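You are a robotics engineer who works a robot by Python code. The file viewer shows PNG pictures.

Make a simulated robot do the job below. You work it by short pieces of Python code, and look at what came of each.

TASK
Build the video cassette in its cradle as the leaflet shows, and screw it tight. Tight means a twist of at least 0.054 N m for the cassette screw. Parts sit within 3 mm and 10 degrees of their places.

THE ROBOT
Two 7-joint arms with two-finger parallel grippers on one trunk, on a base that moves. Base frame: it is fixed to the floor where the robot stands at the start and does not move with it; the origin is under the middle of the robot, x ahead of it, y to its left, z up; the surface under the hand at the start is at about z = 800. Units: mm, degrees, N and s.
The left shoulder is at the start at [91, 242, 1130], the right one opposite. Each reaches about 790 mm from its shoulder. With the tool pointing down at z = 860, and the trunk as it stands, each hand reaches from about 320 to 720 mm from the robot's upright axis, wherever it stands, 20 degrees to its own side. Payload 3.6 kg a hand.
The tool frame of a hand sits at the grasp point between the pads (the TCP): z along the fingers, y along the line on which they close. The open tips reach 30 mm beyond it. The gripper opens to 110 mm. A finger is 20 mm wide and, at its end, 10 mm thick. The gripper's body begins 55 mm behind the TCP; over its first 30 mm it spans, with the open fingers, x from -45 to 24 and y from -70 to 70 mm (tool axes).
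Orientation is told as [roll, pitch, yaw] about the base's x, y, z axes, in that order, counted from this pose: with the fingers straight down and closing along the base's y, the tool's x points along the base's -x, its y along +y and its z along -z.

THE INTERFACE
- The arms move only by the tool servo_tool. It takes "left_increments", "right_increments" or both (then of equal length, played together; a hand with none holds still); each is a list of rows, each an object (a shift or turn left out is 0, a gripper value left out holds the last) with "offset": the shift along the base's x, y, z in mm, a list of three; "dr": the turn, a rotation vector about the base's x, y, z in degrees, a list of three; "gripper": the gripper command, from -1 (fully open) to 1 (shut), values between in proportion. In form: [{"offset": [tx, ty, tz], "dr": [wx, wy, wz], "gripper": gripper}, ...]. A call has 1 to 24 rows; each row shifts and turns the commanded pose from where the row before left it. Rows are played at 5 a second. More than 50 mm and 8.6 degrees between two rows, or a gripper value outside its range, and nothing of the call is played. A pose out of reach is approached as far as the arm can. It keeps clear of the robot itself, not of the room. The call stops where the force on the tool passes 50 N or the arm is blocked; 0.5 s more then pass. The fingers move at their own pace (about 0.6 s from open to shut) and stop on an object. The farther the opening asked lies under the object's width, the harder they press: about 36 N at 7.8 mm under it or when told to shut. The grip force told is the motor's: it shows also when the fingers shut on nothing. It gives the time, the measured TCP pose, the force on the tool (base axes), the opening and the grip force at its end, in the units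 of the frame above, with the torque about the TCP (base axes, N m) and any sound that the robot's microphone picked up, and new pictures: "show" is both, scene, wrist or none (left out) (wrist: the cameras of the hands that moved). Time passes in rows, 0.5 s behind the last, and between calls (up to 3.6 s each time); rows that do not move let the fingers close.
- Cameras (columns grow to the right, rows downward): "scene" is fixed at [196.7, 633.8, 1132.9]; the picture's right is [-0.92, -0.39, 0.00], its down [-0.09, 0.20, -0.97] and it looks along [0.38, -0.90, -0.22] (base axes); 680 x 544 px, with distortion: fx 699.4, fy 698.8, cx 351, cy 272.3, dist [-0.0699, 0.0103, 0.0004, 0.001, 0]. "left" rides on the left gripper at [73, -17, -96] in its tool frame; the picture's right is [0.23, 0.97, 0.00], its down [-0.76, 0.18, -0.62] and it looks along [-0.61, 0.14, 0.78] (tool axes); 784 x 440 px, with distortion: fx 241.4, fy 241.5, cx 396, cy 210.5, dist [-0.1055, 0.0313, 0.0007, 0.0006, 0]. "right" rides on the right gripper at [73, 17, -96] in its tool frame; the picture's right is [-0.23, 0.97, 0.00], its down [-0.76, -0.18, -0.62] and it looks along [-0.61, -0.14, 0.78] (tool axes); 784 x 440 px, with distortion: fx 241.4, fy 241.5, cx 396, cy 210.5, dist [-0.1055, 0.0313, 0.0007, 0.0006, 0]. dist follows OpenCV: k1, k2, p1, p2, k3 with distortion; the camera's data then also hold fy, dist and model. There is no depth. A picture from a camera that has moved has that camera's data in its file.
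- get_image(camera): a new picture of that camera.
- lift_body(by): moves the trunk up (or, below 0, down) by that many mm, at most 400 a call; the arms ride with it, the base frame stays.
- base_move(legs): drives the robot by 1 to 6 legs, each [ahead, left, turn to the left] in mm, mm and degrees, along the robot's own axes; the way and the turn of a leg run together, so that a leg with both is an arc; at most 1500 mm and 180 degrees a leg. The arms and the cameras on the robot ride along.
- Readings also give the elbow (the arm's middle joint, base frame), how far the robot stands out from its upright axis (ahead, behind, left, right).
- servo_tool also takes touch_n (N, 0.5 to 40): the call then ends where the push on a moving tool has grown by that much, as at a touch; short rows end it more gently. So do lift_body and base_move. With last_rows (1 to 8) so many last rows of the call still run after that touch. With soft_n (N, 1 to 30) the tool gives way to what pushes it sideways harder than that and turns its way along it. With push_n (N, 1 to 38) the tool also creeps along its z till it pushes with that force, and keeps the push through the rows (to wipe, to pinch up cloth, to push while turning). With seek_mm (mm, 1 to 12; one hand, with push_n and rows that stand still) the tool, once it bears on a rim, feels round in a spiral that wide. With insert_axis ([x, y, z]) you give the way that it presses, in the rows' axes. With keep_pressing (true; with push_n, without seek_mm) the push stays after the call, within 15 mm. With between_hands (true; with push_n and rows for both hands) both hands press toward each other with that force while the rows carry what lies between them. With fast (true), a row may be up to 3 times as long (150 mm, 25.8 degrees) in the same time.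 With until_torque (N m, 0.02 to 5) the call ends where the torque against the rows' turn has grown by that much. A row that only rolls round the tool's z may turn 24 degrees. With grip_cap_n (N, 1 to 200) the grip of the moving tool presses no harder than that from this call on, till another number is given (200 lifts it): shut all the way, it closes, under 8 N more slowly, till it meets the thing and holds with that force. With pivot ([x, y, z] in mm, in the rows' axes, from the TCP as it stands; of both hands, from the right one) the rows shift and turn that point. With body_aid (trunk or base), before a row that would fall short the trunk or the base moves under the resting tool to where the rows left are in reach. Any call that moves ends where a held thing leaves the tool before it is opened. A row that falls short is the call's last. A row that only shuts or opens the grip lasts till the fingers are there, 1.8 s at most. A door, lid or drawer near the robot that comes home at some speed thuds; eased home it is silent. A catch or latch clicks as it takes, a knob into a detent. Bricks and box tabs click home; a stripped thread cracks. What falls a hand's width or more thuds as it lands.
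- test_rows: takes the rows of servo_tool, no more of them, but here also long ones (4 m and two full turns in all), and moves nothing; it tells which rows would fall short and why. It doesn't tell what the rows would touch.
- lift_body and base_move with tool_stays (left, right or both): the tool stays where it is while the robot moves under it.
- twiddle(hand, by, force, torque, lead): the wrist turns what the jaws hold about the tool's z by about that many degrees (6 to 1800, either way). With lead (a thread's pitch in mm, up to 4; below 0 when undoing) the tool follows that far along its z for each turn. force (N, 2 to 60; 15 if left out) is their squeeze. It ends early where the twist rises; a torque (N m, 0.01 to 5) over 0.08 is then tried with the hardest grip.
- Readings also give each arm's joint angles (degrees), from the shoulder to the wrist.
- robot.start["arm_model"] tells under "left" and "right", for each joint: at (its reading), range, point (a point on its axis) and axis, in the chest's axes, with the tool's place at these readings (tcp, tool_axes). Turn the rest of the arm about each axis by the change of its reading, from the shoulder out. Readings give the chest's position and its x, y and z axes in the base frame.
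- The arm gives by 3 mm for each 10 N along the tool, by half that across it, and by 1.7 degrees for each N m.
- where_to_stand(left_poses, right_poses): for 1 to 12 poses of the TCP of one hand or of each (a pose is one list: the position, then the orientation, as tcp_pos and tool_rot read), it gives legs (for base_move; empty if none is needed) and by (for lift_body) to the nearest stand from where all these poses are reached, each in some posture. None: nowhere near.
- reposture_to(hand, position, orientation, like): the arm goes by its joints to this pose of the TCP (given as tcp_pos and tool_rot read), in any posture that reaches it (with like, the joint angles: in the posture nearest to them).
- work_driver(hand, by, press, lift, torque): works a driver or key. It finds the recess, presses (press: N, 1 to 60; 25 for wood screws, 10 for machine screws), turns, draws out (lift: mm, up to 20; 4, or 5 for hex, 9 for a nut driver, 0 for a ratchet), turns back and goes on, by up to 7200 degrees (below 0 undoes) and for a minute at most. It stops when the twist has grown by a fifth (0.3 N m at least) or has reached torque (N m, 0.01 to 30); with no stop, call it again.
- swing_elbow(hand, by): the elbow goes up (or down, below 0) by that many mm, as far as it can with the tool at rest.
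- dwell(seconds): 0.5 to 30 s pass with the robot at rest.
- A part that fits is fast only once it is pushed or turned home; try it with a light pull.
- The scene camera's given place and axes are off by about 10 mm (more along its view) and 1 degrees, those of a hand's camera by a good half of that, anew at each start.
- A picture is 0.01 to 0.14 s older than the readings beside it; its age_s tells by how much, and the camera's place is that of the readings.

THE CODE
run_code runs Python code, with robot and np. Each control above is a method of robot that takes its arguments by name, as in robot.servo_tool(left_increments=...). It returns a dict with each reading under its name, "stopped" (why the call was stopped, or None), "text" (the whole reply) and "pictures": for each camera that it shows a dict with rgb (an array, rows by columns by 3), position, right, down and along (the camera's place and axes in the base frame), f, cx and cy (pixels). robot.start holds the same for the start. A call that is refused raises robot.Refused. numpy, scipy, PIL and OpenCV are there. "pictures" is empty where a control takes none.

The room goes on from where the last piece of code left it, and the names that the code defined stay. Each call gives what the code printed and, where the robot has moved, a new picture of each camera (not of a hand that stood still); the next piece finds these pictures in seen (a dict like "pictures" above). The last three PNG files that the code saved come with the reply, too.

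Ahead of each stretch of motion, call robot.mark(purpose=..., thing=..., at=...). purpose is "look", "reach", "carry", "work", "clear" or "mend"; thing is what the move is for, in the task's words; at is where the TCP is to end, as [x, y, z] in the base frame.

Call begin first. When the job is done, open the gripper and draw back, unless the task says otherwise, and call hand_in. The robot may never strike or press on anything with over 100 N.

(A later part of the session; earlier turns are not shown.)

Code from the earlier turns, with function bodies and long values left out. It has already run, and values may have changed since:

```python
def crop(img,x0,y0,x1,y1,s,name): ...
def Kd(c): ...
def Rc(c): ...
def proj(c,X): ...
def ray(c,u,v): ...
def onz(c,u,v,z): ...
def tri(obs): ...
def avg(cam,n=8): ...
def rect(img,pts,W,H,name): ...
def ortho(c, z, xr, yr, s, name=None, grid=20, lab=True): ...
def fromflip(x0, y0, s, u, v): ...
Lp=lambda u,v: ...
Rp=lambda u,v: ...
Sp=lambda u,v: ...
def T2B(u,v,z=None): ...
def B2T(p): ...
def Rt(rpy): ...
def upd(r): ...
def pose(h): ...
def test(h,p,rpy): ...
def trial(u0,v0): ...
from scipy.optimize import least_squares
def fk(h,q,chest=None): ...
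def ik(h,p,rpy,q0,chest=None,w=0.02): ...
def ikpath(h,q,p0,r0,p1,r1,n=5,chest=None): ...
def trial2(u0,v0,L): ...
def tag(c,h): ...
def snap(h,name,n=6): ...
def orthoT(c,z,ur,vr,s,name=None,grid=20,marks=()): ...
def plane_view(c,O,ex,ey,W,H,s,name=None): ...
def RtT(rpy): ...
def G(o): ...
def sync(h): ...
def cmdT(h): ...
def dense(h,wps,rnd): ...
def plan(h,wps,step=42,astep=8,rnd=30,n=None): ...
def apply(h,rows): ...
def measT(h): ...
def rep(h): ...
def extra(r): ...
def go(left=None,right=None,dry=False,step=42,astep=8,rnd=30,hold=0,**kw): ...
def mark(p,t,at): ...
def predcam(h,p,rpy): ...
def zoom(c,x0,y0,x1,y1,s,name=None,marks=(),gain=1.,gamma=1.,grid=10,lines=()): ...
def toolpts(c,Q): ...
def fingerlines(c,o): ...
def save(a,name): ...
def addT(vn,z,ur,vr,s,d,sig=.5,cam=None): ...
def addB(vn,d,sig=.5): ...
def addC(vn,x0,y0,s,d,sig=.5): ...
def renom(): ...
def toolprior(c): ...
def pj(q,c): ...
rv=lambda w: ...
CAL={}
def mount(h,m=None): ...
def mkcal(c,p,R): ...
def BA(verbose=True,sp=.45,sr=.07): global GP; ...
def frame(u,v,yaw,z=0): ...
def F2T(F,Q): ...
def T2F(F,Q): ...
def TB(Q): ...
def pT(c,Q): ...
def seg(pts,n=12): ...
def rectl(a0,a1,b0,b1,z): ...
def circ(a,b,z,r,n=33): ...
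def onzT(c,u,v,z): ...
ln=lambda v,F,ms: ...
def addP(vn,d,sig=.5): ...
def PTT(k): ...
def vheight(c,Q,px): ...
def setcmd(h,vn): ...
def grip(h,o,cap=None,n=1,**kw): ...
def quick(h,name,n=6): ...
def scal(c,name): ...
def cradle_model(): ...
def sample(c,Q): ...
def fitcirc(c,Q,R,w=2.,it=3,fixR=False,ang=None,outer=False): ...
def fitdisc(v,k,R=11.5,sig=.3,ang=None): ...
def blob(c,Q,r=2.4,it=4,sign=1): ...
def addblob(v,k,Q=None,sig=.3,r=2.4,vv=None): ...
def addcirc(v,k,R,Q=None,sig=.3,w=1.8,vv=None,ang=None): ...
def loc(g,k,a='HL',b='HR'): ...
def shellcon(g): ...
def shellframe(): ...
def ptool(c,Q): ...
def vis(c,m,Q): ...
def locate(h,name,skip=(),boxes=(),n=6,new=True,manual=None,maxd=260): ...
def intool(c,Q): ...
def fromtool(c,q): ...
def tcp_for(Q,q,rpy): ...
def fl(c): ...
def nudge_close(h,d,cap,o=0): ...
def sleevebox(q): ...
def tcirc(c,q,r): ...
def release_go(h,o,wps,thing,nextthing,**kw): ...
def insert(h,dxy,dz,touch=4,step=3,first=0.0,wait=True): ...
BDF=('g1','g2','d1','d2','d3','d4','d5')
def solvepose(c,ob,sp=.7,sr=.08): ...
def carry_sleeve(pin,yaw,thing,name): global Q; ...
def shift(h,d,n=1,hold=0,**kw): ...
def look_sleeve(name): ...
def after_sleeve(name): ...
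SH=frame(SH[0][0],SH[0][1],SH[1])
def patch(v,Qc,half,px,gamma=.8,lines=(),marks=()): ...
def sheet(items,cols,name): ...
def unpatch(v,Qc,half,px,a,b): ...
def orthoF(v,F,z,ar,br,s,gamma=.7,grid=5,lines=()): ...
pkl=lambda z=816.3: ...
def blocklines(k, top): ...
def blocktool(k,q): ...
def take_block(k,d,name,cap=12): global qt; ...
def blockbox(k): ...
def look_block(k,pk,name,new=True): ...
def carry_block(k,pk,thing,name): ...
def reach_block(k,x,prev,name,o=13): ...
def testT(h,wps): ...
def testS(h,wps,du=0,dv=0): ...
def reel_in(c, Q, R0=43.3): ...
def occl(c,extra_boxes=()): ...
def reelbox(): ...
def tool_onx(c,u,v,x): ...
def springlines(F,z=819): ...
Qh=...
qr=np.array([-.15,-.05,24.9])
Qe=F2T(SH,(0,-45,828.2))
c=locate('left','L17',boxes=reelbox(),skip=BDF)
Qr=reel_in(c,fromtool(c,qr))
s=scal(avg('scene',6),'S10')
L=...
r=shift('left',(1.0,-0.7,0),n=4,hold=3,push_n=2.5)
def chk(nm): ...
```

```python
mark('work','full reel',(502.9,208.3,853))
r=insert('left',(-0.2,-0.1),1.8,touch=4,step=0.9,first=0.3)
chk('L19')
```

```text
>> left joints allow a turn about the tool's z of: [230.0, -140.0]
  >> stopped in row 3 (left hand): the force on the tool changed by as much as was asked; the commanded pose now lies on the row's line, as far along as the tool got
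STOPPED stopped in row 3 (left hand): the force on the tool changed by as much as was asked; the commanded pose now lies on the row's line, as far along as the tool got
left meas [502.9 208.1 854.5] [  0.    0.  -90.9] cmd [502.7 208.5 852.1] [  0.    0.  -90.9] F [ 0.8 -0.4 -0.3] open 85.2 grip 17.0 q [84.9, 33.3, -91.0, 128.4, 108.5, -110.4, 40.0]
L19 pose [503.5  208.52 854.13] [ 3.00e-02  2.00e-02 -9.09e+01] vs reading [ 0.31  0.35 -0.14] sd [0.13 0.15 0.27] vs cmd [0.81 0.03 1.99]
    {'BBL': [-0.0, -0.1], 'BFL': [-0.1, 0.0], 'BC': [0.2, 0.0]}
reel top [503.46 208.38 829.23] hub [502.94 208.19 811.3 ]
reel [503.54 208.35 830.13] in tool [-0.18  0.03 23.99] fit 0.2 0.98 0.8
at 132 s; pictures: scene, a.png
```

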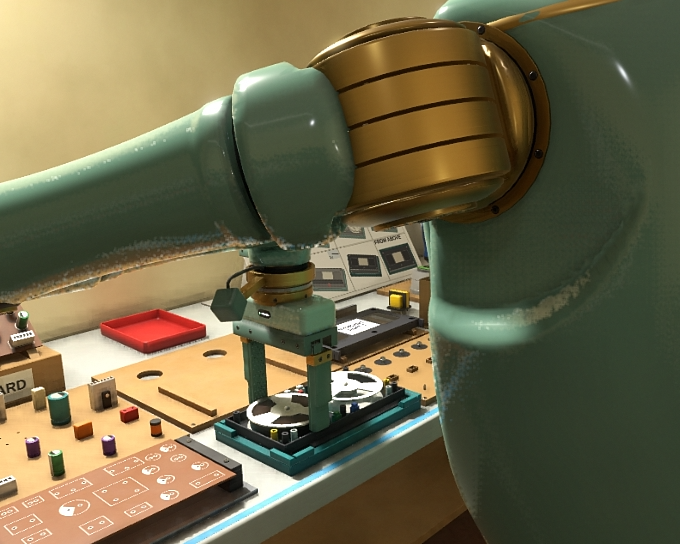

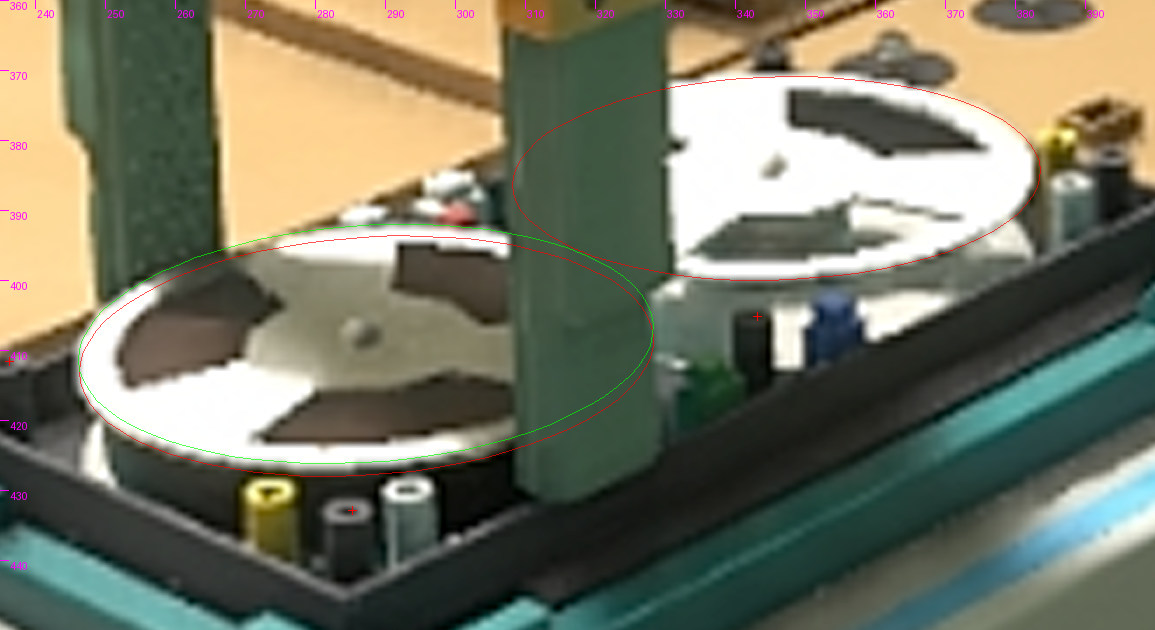

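```python
mark('clear','full reel',(503.5,208.5,854))
r=grip('left',90,n=2)
c=locate('left','L20',boxes=reelbox(),skip=BDF)
Qr=reel_in(c,fromtool(c,qr))
s=scal(avg('scene',6),'S11')
L=[pT(s,circ(Qr[0],Qr[1],z,43.3,73)) for z in (828.2,)]+[(pT(s,circ(Qr[0],Qr[1],830.2,43.3,73)),(0,255,0,170))]+[pT(s,circ(Qe[0],Qe[1],828.2,43.3,73))]
zoom(s,235,360,400,450,7,'a.png',gamma=.8,lines=L,marks=pT(s,[F2T(SH,(-39.25,84.4,829)),F2T(SH,(37.7,84.4,829)),F2T(SH,(-37.9,0,829))]))
zoom(c,290,70,500,260,5,'b.png',gamma=.8,lines=[pT(c,circ(Qh[0],Qh[1],828.2,43.3,73))])
```

```text
>> left joints allow a turn about the tool's z of: [230.0, -140.0]
left meas [502.4 207.6 853.9] [  0.    0.  -90.9] cmd [503.5 208.5 854.1] [  0.    0.  -90.9] F [ 0.3  0.1 -0.2] open 90.1 grip 0.0 q [84.9, 33.2, -91.1, 128.3, 108.5, -110.4, 40.0]
L20 pose [503.64 208.24 853.99] [-0.000e+00  3.000e-02 -9.095e+01] vs reading [ 0.87  0.22 -0.06] sd [0.13 0.15 0.28] vs cmd [ 0.14 -0.27 -0.14]
    {'BBL': [0.1, 0.1], 'BFL': [-0.1, -0.0], 'BC': [0.2, -0.1]}
reel [503.5  208.65 829.29] in tool [ 0.39 -0.15 24.7 ] fit 0.2 0.94 0.83
at 133 s; pictures: scene, left, a.png, b.png
```

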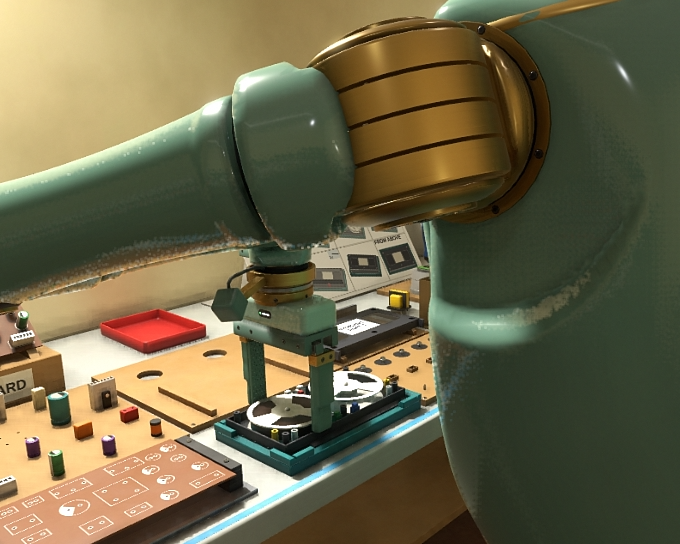

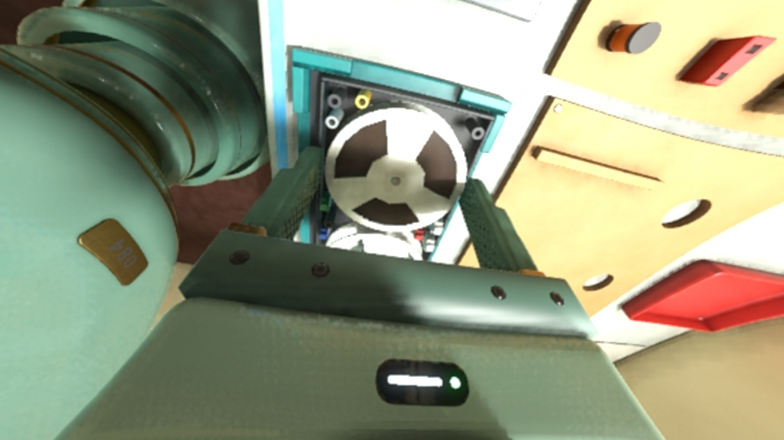

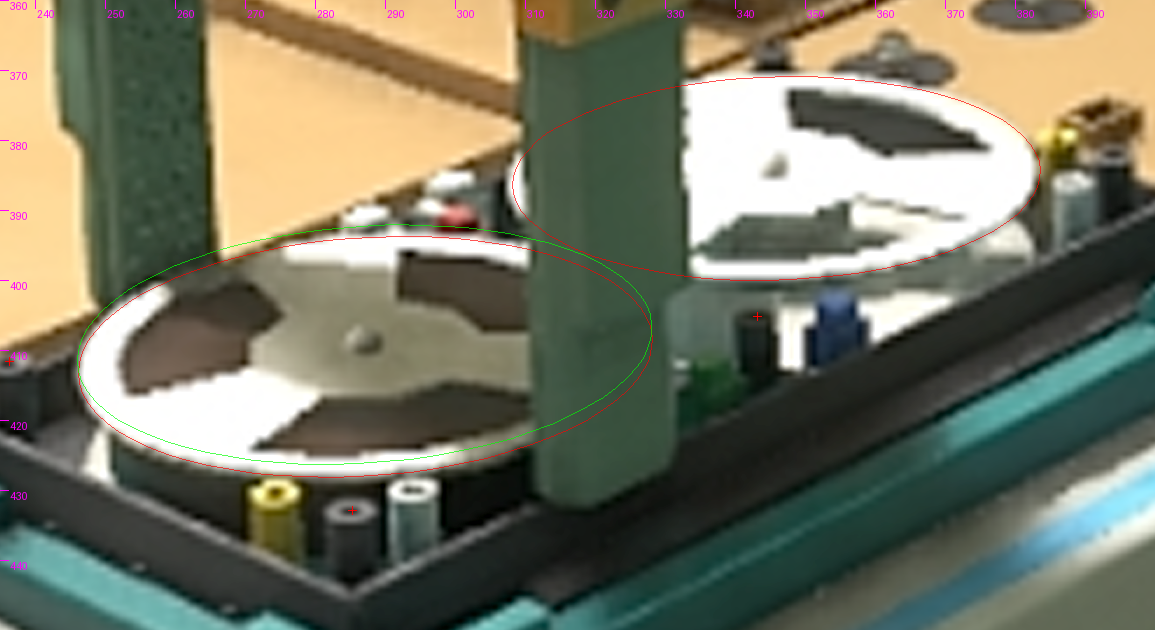

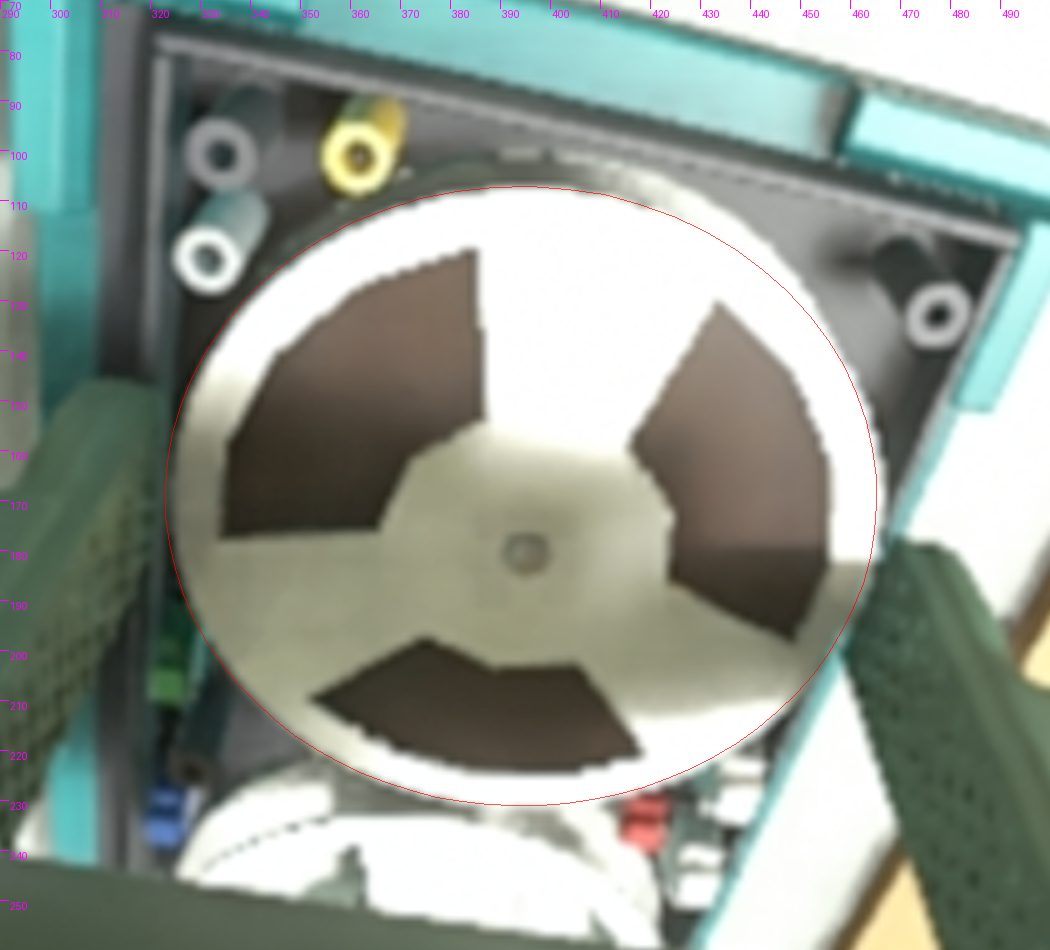

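```python
def edgepts(c,Q,R0,ang,w=1.8):
    t=np.radians(ang); rr=np.linspace(R0-w,R0+w,61)
    Pq=np.stack([Q[0]+np.cos(t)[:,None]*rr,Q[1]+np.sin(t)[:,None]*rr,np.full((len(t),61),Q[2])],-1)
    o,ok=sample(c,Pq); I=o.mean(2); g=I[:,:-6]-I[:,6:]; j=g.argmax(1); r_=rr[3:-3][j]; m=(g.max(1)>15)&(j>0)&(j<54)
    return np.c_[Q[0]+np.cos(t)*r_,Q[1]+np.sin(t)*r_,np.full(len(t),Q[2])][m],ang[m],I[m].max(1)
def tiltfit(c,Q,R0=43.3,boxes=()):
    m=occl(c,boxes); ang=np.arange(0,360,3.); ok=vis(c,m,circ(*Q,R0+1.5,121)[:120])&vis(c,m,circ(*Q,R0-1.5,121)[:120])
    E,a,Im=edgepts(c,Q,R0,ang[ok]); C=B2T(c['position']); D=E-C
    def res(x):
        n=np.array([x[3],x[4],1.]); n/=np.linalg.norm(n); t=((x[:3]-C)@n)/(D@n); X=C+D*t[:,None]
        return np.linalg.norm(X-x[:3],axis=1)-R0-x[5]*(Im>250)
    s=least_squares(res,[*Q,0,0,0],loss='cauchy',f_scale=.15)
    J=s.jac; sd=np.sqrt(np.diag(np.linalg.pinv(J.T@J)))*.2
    print('centre',s.x[:3].round(2),'normal deg',np.degrees(s.x[3:5]).round(2),'bloom',s.x[5].round(2),'sd',sd[:3].round(2),np.degrees(sd[3:5]).round(2),'res',np.median(abs(s.fun)).round(2),len(E))
for v,Q in (('L14',None),('L18',None),('L19',None),('L20',Qr)):
    c=CAL[v]; print(v,end=' '); tiltfit(c,fromtool(c,[-.15,0,24.3]) if Q is None else Q)
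for v in ('R56','R57','R58'):
    c=CAL[v]; print(v,B2T(c['P']).round(1),end=' ')
    try: tiltfit(c,Qe)
    except Exception as e: print(e)
```

```text
L14 centre [503.98 208.04 838.29] normal deg [0.17 0.56] bloom 0.14 sd [0.09 0.42 0.54] [0.4  0.41] res 0.11 58
L18 centre [502.97 208.42 829.77] normal deg [-0.37  0.21] bloom -0.22 sd [0.09 0.34 0.48] [0.3  0.33] res 0.13 82
L19 centre [503.65 207.85 829.16] normal deg [ 0.43 -0.12] bloom 0.18 sd [0.09 0.27 0.37] [0.29 0.36] res 0.14 82
L20 centre [503.67 207.98 828.15] normal deg [ 0.17 -0.01] bloom 0.15 sd [0.09 0.21 0.29] [0.24 0.35] res 0.17 87
R56 [503.5 118.  860.1] centre [549.96 163.99 919.98] normal deg [ 7560275.56 20133126.01] bloom -0.07 sd [1.6  7.09 9.93] [4975755.45 1868451.13] res 0.02 17
R57 [501.7 117.2 854.4] centre [501.62 117.34 828.83] normal deg [ 0.04 -0.67] bloom 0.03 sd [0.11 0.2  0.39] [0.26 0.35] res 0.14 68
R58 [501.7 117.5 854.3] centre [501.57 117.11 828.03] normal deg [ 0.3  -0.41] bloom 0.3 sd [0.14 0.36 0.55] [0.32 0.34] res 0.11 69
at 133 s; pictures: none, as the robot has not moved
```

```python
c=quick('right','R60')
print(cmdT('right'),B2T(c['P']))
L=springlines(frame(774.8,-22.6,-2.5))
zoom(c,290,40,500,290,4,'a.png',gamma=.8,lines=[pT(c,l) for l in L])
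go(left=[((503.6,208.3,900),None,94),((600,250,975),None,None),((728,290,1000),(0,0,-90),None)],dry=True)
```

```text
(array([776.35407357, -22.80185911, 866.50928601]), array([ -0.28879531,   0.42991049, -92.76033995])) [776.63230134 -23.1068006  867.24980087]
9 rows every row is in reach
at 133 s; pictures: scene, a.png
```

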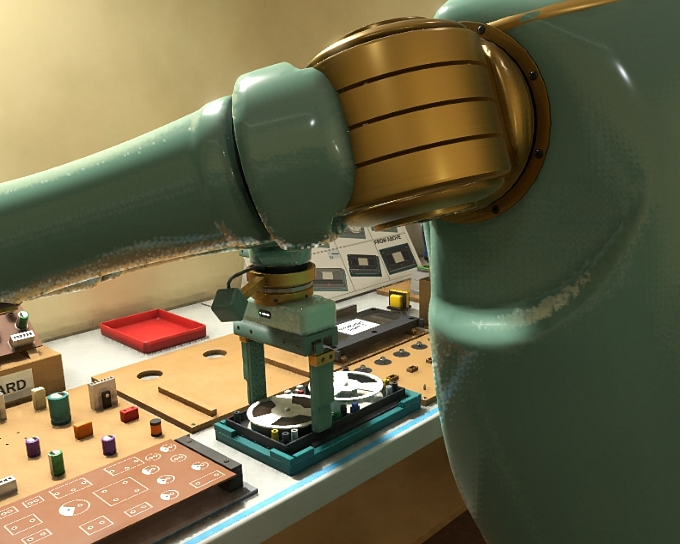

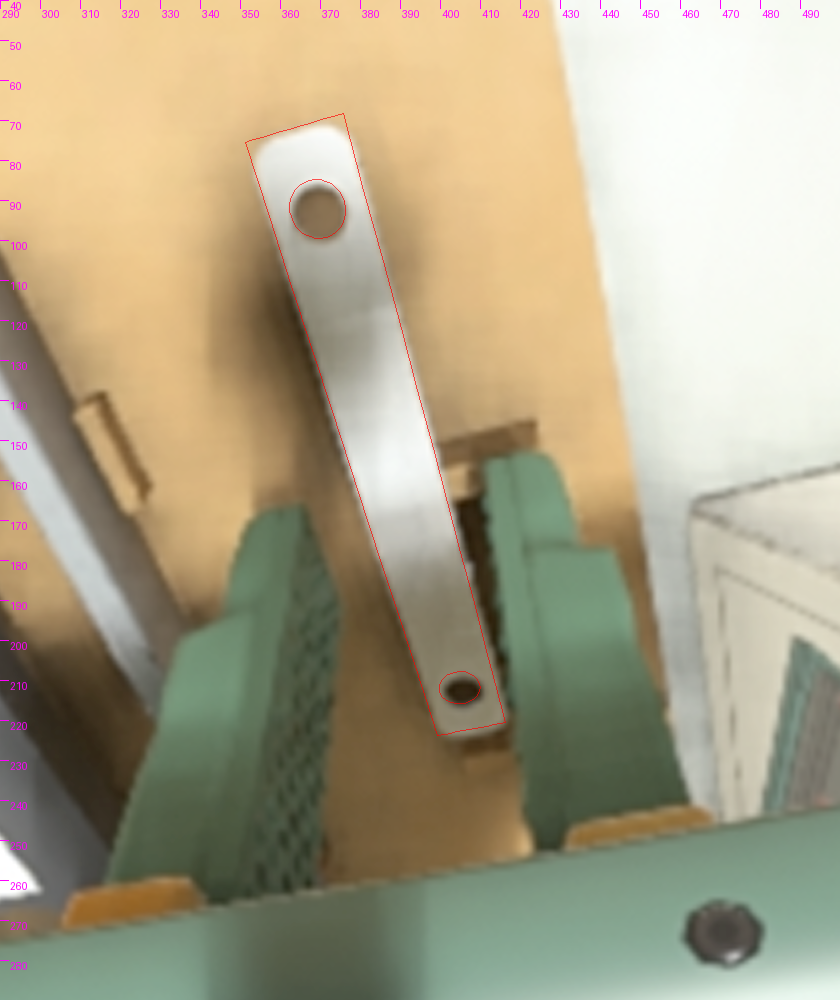

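```python
setcmd('right','R60')
mark('clear','full reel',(728,290,1000))
go(left=[((503.6,208.3,900),None,94),((600,250,975),None,None),((728,290,1000),(0,0,-90),None)])
mark('reach','leaf spring',(774.9,-23.3,848.6))
go(right=[((774.9,-23.3,852),(0,0,-92.5),None)],step=10)
c=quick('right','R61')
print(B2T(c['P']))
L=springlines(frame(774.8,-22.6,-2.5))
zoom(c,290,20,500,270,4,'a.png',gamma=.8,lines=[pT(c,l) for l in L])
```

```text
>> left joints allow a turn about the tool's z of: [200.0, -210.0]
left meas [726.5 290.5 998.6] [ -0.1  -0.3 -90.3] cmd [ 728.  290. 1000.] [  0.   0. -90.] F [ 0.   0.3 -0.3] open 94.3 grip 0.1 q [101.5, 30.5, -78.9, 79.4, 132.5, -125.7, 2.8]
  >> right joints allow a turn about the tool's z of: [260.0, -100.0]
right meas [773.7 -22.6 851.3] [ -0.2  -0.1 -92.8] cmd [774.9 -23.3 852. ] [  0.    0.  -92.5] F [ 0.3 -0.3  1.2] open 25.7 grip 0.3 q [92.4, 15.5, -91.1, 56.0, -125.7, 99.0, -76.6]
[774.35469172 -23.33976527 850.7089956 ]
at 136 s; pictures: scene, right, left, a.png
```

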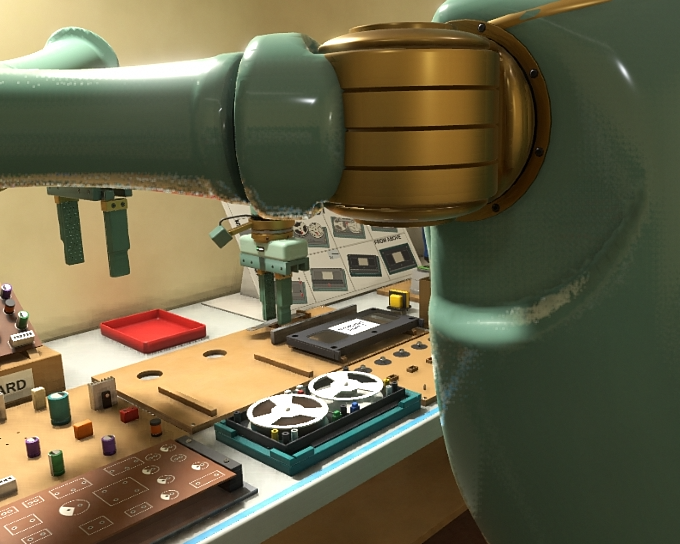

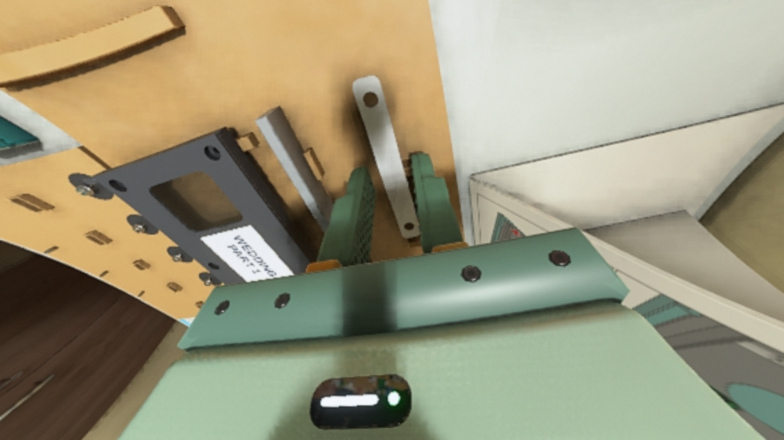

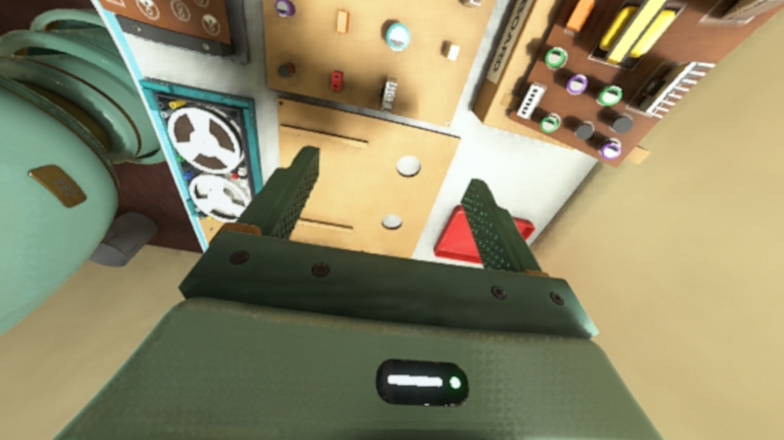

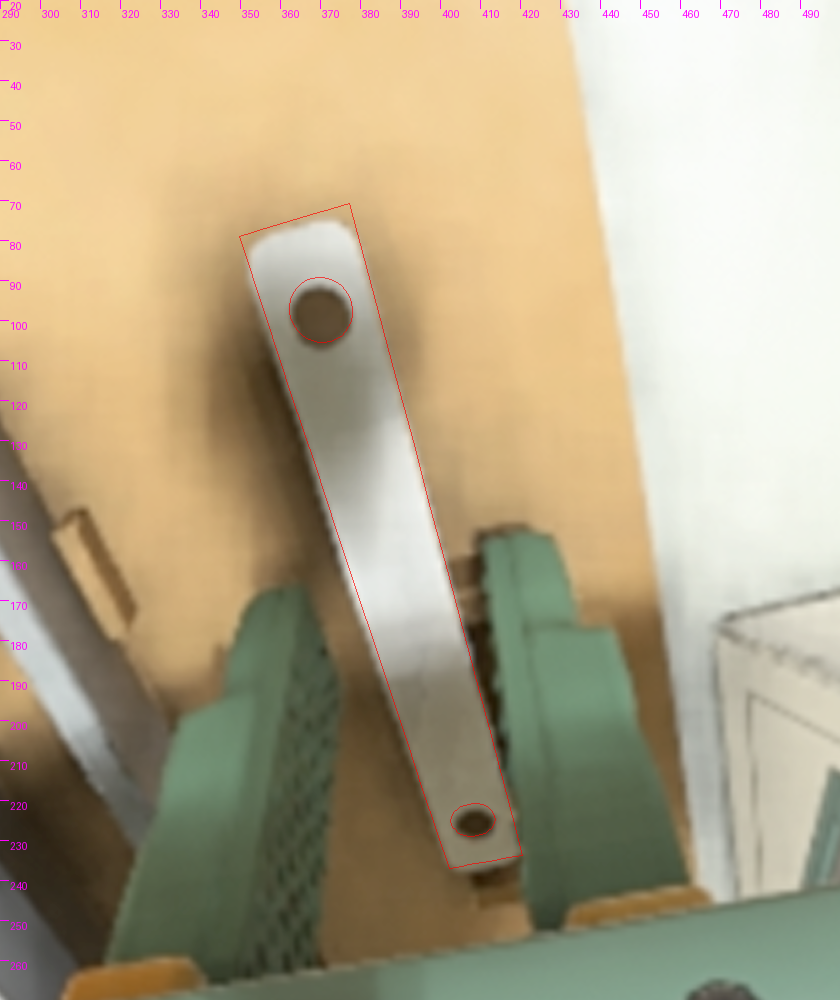

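```python
def springfit(c,F,z=819):
    out=[]
    for s_ in (45,-45):
        Q0=F2T(F,(0,s_,z)); Q,R,e,fr=fitcirc(c,Q0,3.8,1.5); out.append(Q); print('hole',Q.round(2),round(R,2),round(e,2),round(fr,2),'tool',intool(c,Q).round(2))
    A,B=out; d=np.linalg.norm(A-B); C=B2T(c['position']); k=90/d
    A2,B2=C+(A-C)*k,C+(B-C)*k
    print('dist',round(d,2),'centre',((A+B)/2).round(2),'scaled',((A2+B2)/2).round(2),'yaw',np.degrees(np.arctan2(-(A-B)[0],(A-B)[1])).round(2),'tool',intool(c,(A2+B2)/2).round(2))
    return A2,B2
for v in ('R59','R60','R61'):
    print(v); springfit(CAL[v],frame(774.8,-23.2,-2.5))
```

```text
R59
hole [777.01  22.25 819.  ] 3.76 0.12 1.0 tool [44.68 -1.27 47.85]
hole [773.41 -67.74 819.  ] 3.15 0.17 1.0 tool [-45.38  -0.54  47.17]
dist 90.06 centre [775.21 -22.74 819.  ] scaled [775.23 -22.69 819.1 ] yaw -2.29 tool [-0.3  -0.89 47.41]
R60
hole [776.72  21.79 819.  ] 3.75 0.11 1.0 tool [44.57 -1.79 48.53]
hole [773.34 -68.82 819.  ] 3.21 0.17 1.0 tool [-46.11  -0.78  47.98]
dist 90.68 centre [775.03 -23.52 819.  ] scaled [775.22 -22.98 820.09] yaw -2.13 tool [-0.22 -1.13 47.16]
R61
hole [776.36  21.5  819.  ] 3.7 0.12 1.0 tool [44.92 -0.09 31.66]
hole [772.85 -68.49 819.  ] 3.22 0.21 1.0 tool [-45.14   0.73  31.75]
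dist 90.06 centre [774.6  -23.49 819.  ] scaled [774.62 -23.44 819.09] yaw -2.23 tool [-0.06  0.34 31.62]
at 136 s; pictures: none, as the robot has not moved
```

```python
setcmd('right','R61')
r=insert('right',(0.2,0),2.6,touch=2,step=1.3)
c=quick('right','R62'); A,B=springfit(c,frame(774.8,-23.2,-2.3))
```

```text
>> right joints allow a turn about the tool's z of: [260.0, -100.0]
  >> stopped in row 3 (right hand): the force on the tool changed by as much as was asked; the commanded pose now lies on the row's line, as far along as the tool got
STOPPED stopped in row 3 (right hand): the force on the tool changed by as much as was asked; the commanded pose now lies on the row's line, as far along as the tool got
right meas [773.5 -22.6 851.6] [ -0.2  -0.1 -92.8] cmd [774.6 -23.3 848.1] [ -0.1  -0.1 -92.7] F [-0.3 -0.8 -0.1] open 25.7 grip 0.2 q [92.5, 15.5, -91.1, 56.1, -125.6, 99.0, -76.5]
hole [776.28  21.52 819.  ] 3.75 0.1 1.0 tool [44.88  0.05 31.97]
hole [773.02 -68.81 819.  ] 3.09 0.22 0.95 tool [-45.5    1.15  32.05]
dist 90.39 centre [774.65 -23.64 819.  ] scaled [774.74 -23.33 819.55] yaw -2.07 tool [ 0.    0.68 31.45]
at 138 s; pictures: scene
```

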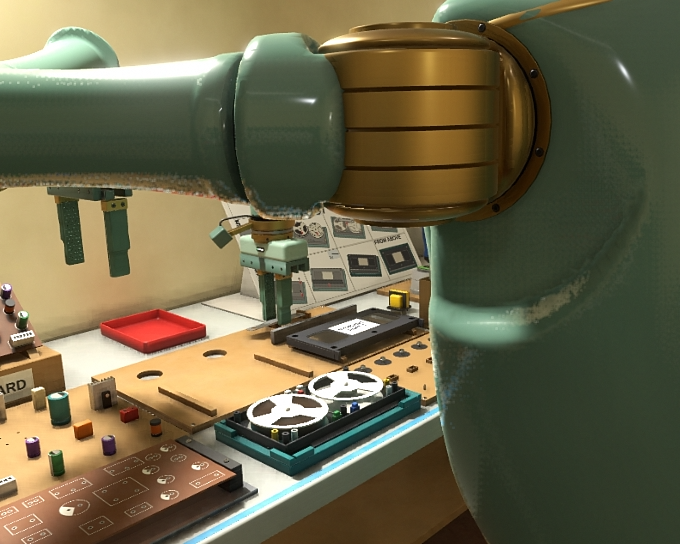

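```python
s=scal(avg('scene',10),'S12'); c=CAL['R62']
tips=[fromtool(c,rectl(-10,10,sg*12.85,sg*22.85,30.2)) for sg in(1,-1)]
L=[pT(s,l) for l in springlines(frame(774.7,-23.4,-2.2))]+[(pT(s,t),(0,255,0,200)) for t in tips]
a=zoom(s,235,300,315,345,13,None,gamma=.8,lines=L); b=zoom(s,235,300,315,345,13,None,gamma=.8)
save(np.vstack([a,b]),'a.png')
zoom(c,330,130,450,250,8,'b.png',gamma=.7)
P0=np.array([774.7,-23.4,819])
sheet([patch(v,P0,40,400) for v in ['S0','S8','R3','R13','R19','R24','R36','R41','R46','L1','L2','R58']],4,'c.png')
```

```text
at 138 s; pictures: a.png, b.png, c.png
```

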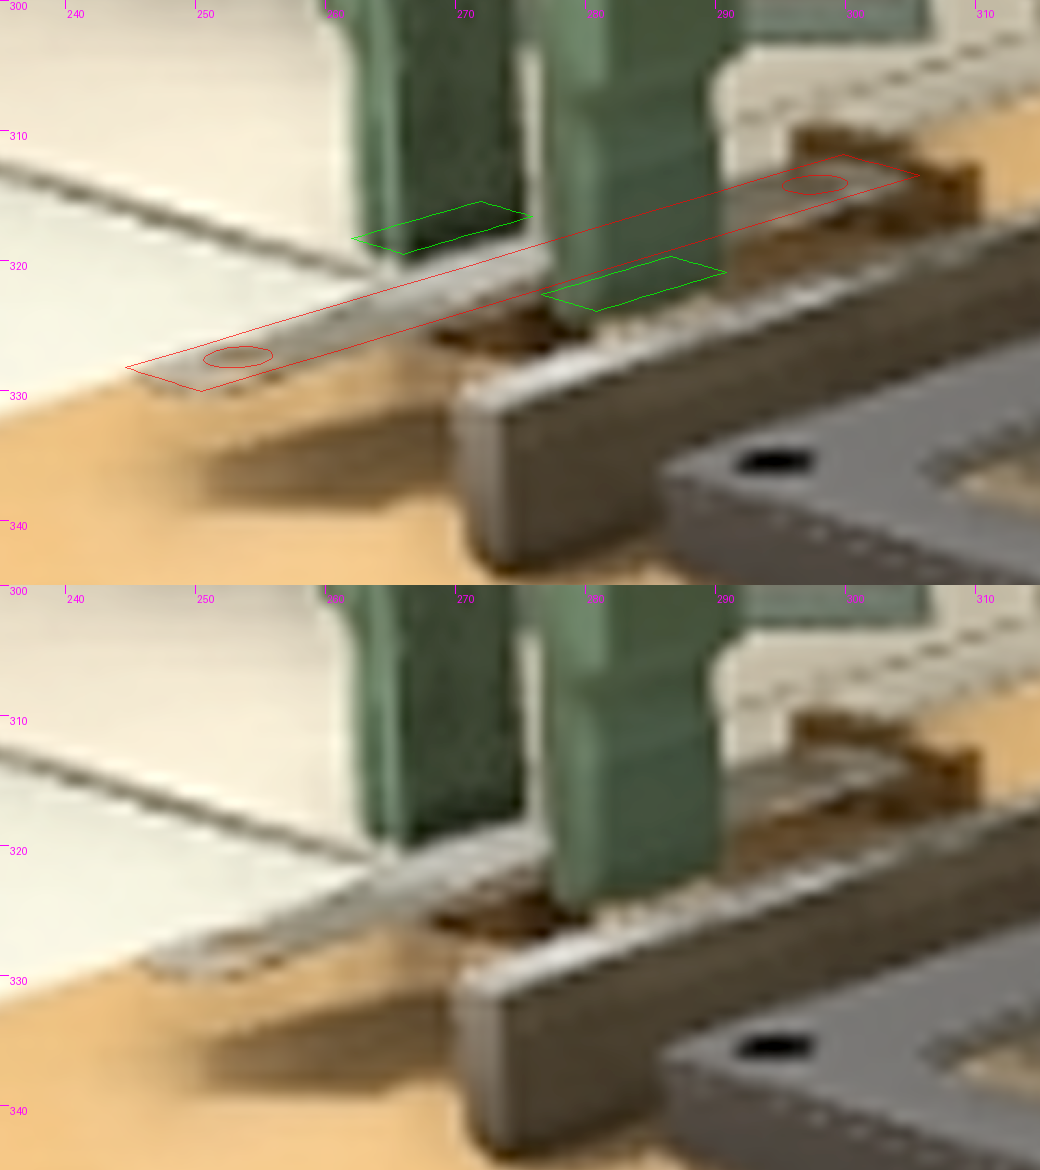

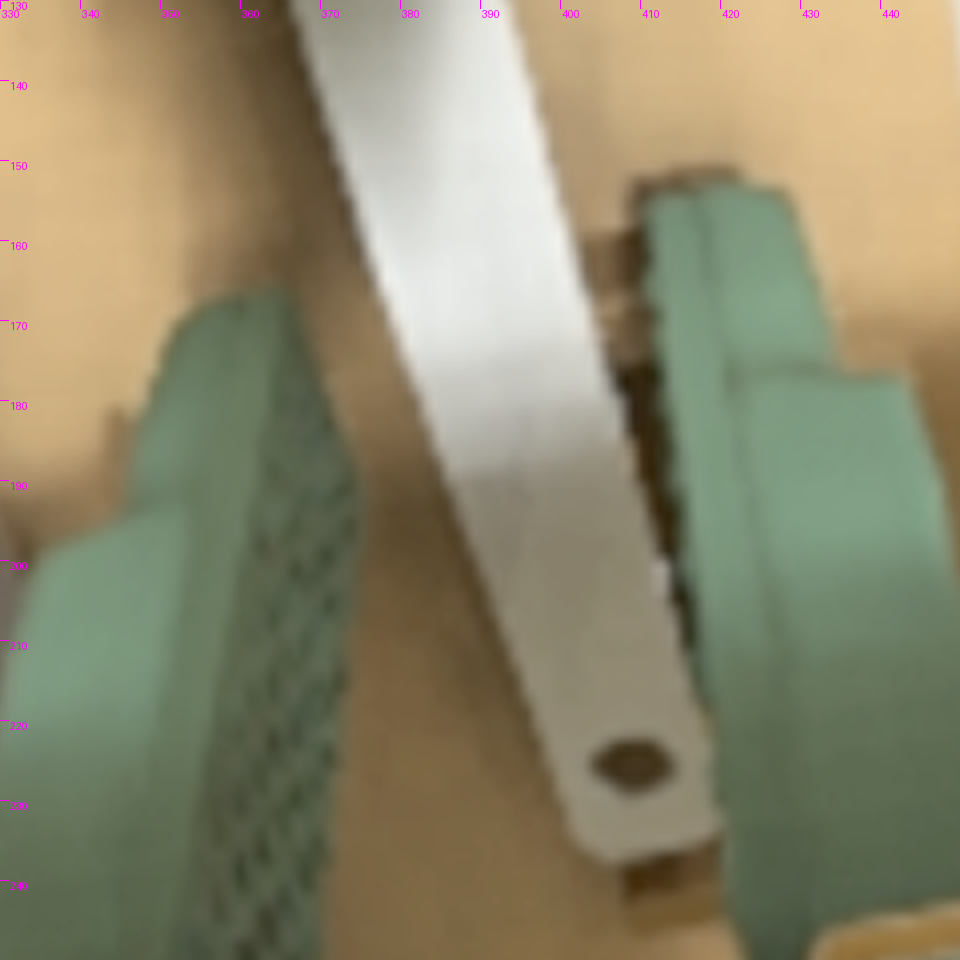

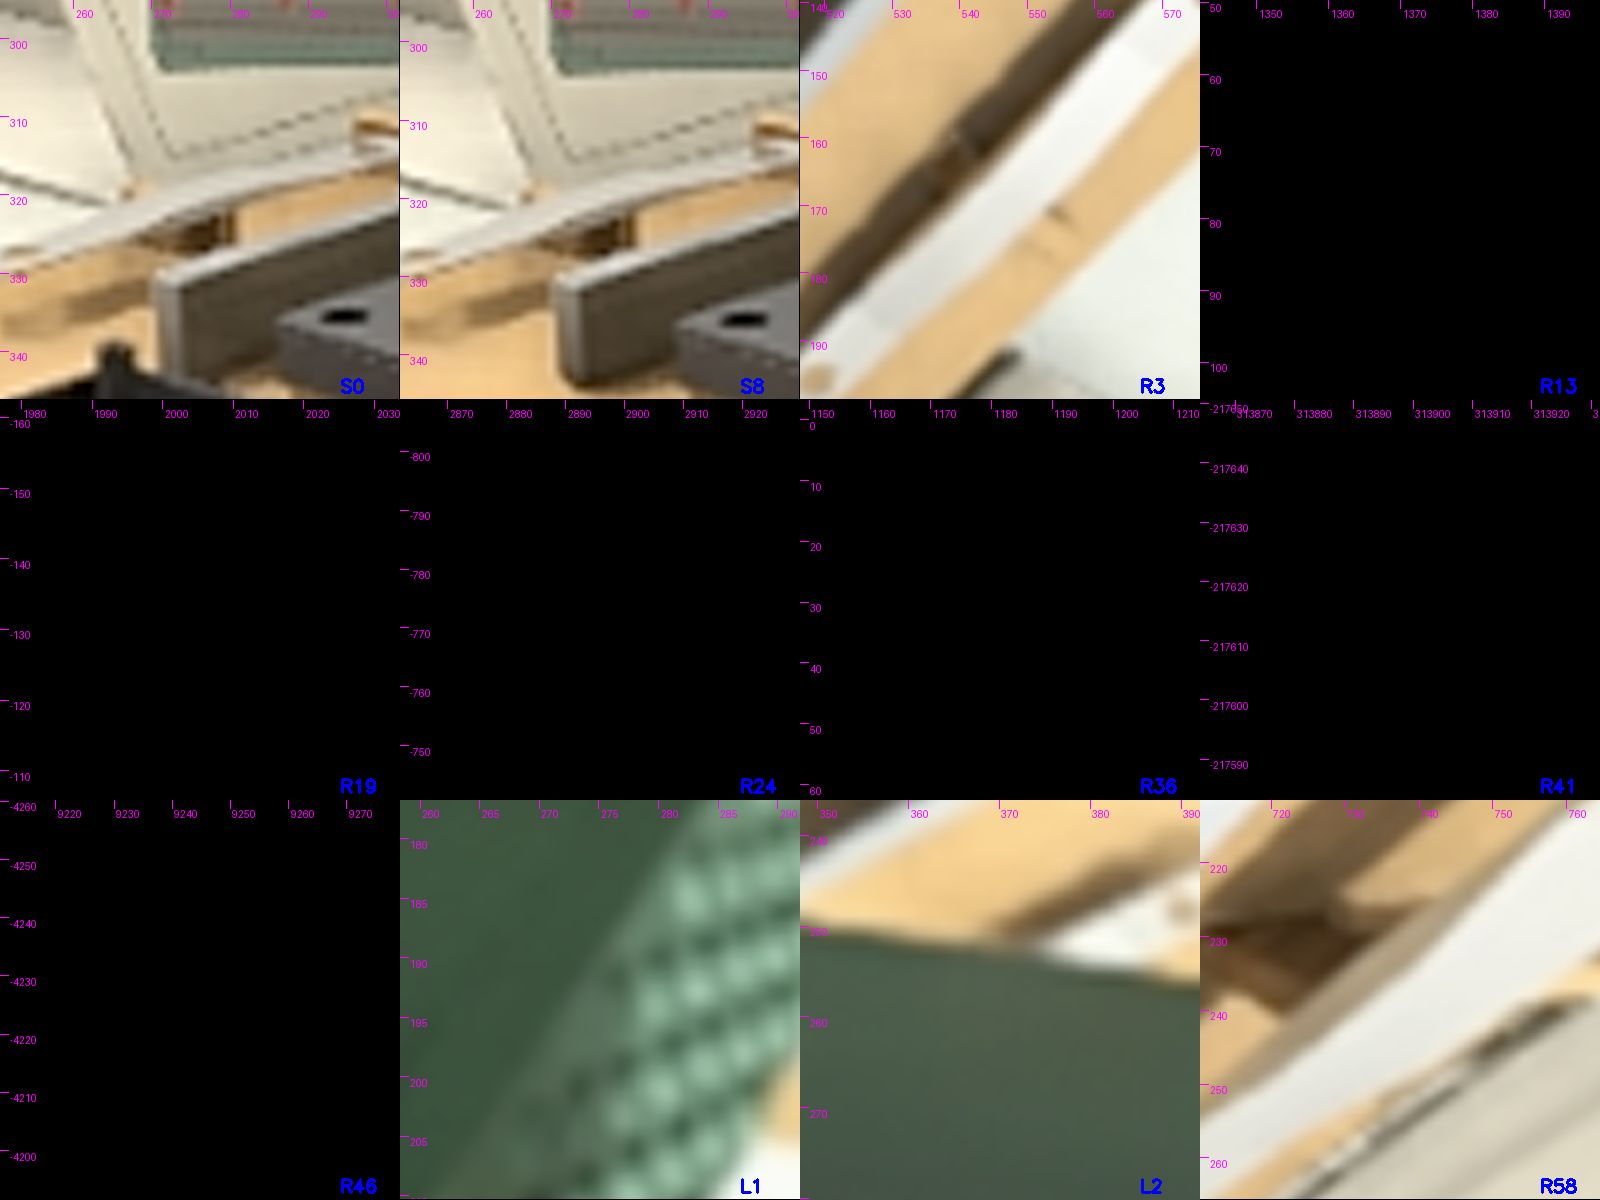

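```python
P0=np.array([774.7,-23.4,817])
sheet([patch(v,P0,30,520,gamma=.7) for v in ['S0','R3','R58','R59','R60','R57']],3,'a.png')
P1=np.array([773,-80,817])
sheet([patch(v,P1,30,520,gamma=.7) for v in ['S0','R3','R58','R59','R60','R61']],3,'b.png')
```

```text
at 138 s; pictures: a.png, b.png
```

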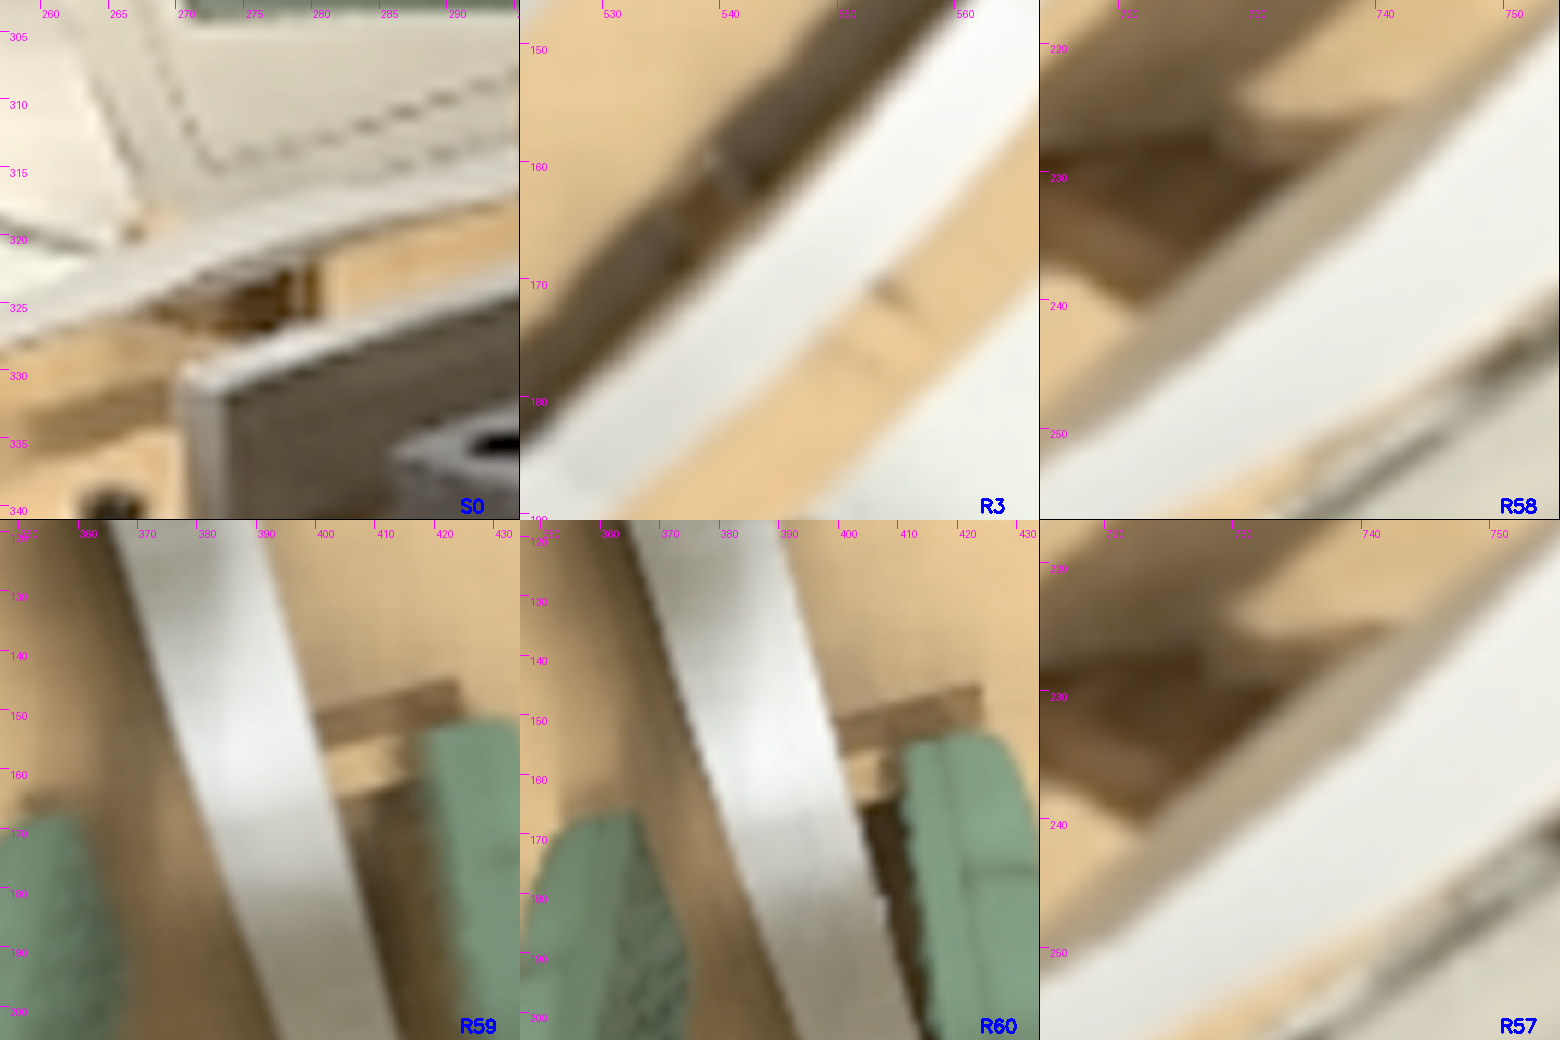

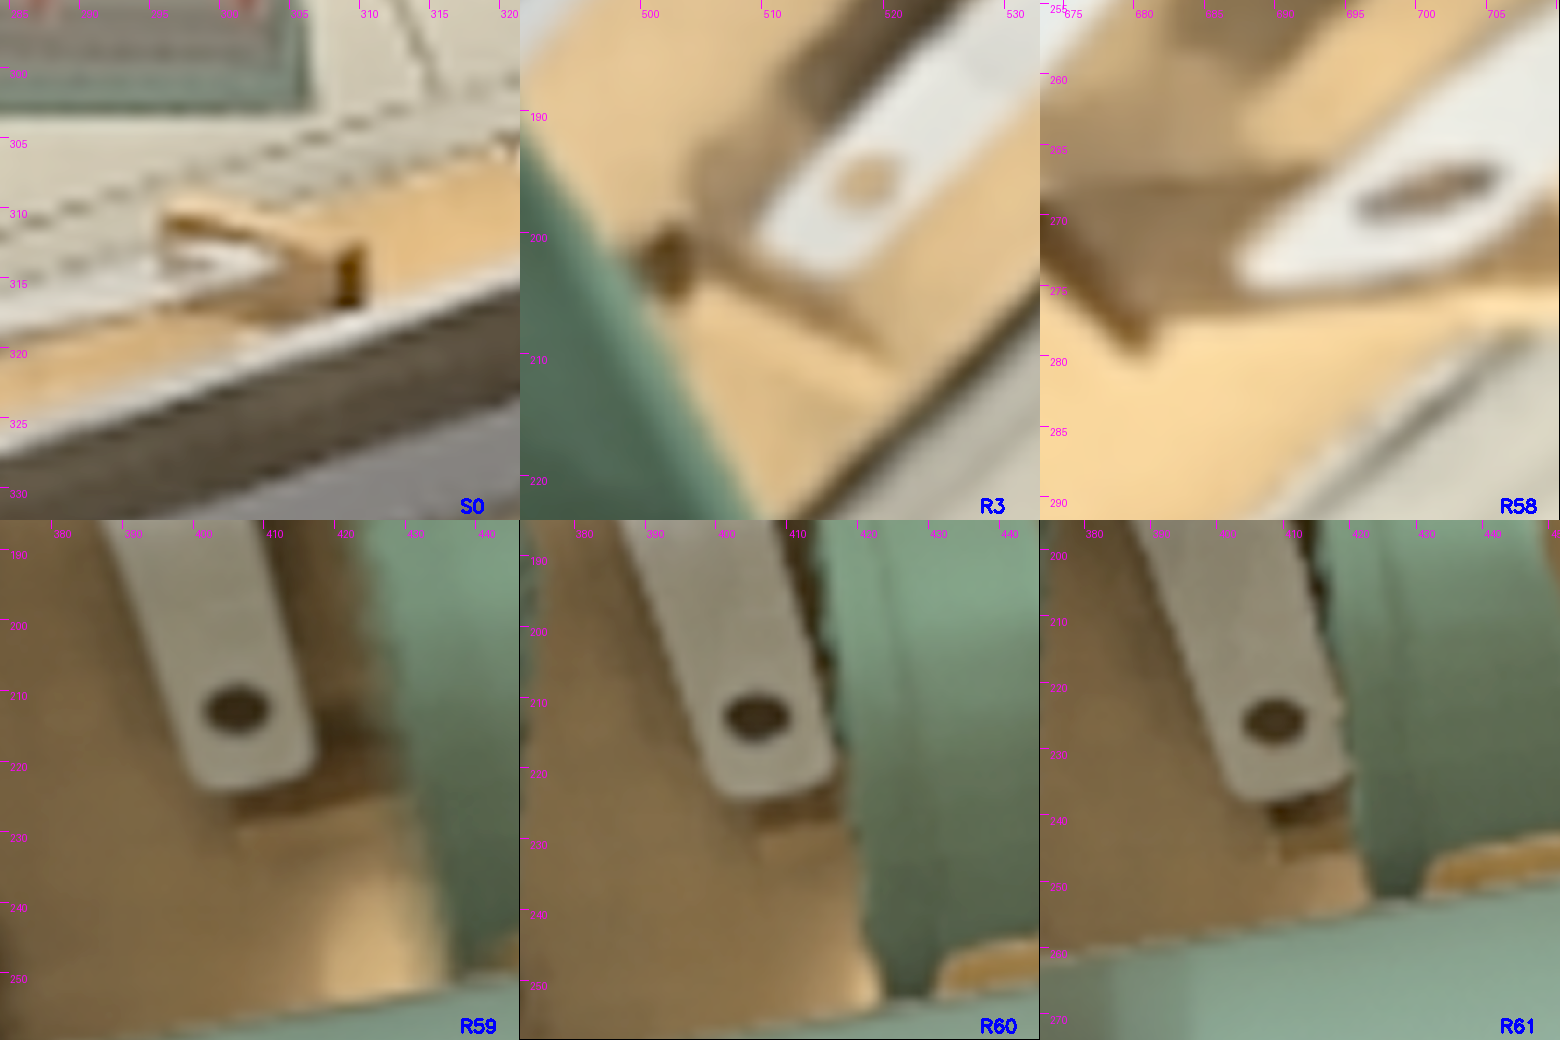

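```python
X,e=tri([(CAL['S0'],308.4,313.2),(CAL['R3'],504,204.5),(CAL['R59'],406.2,227.3),(CAL['R60'],405.8,228.5),(CAL['R61'],408.5,242)]); print(B2T(X).round(1),e)
X,e=tri([(CAL['S0'],296,310.3),(CAL['R3'],521.5,212.5)]); print(B2T(X).round(1),e)
X,e=tri([(CAL['R58'],678.5,276.5),(CAL['R59'],406.2,227.3),(CAL['R61'],408.5,242)]); print(B2T(X).round(1),e)
# finger tips overlay in hand picture at two assumed lengths
c=CAL['R62']
L=[]
for z,col in ((30.2,(255,0,0,200)),(32.8,(0,0,255,200))):
    for sg in(1,-1): L.append((ptool(c,rectl(-10,10,sg*12.85-.2,sg*22.85-.2,z)),col))
zoom(c,335,140,445,215,10,'a.png',gamma=.7,lines=L)
s=CAL['S11']; c=CAL['L20']; L=[]
for z,col in ((30.2,(255,0,0,200)),(32.8,(0,0,255,200))):
    for sg in(1,-1): L.append((pT(s,fromtool(c,rectl(-10,10,sg*45,sg*55,z))),col))
L.append((pT(s,F2T(SH,rectl(-47.5,47.5,-93.5,93.5,821.3))),(0,255,0,200)))
zoom(s,225,385,345,455,10,'b.png',gamma=.6,lines=L)
```

```text
[768.1 -87.3 815.9] [array([-0.1,  0.7]), array([0.6, 0. ]), array([-0.2,  2.1]), array([-0.2, -0.1]), array([ 0.2, -0.6])]
[797.1 -87.1 817.1] [array([-0.4, -0.2]), array([-0.5, -0.1])]
[767.9 -88.5 814.1] [array([ 0.2, -0.4]), array([-0.3,  1.6]), array([ 0.1, -1.2])]
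at 138 s; pictures: a.png, b.png
```

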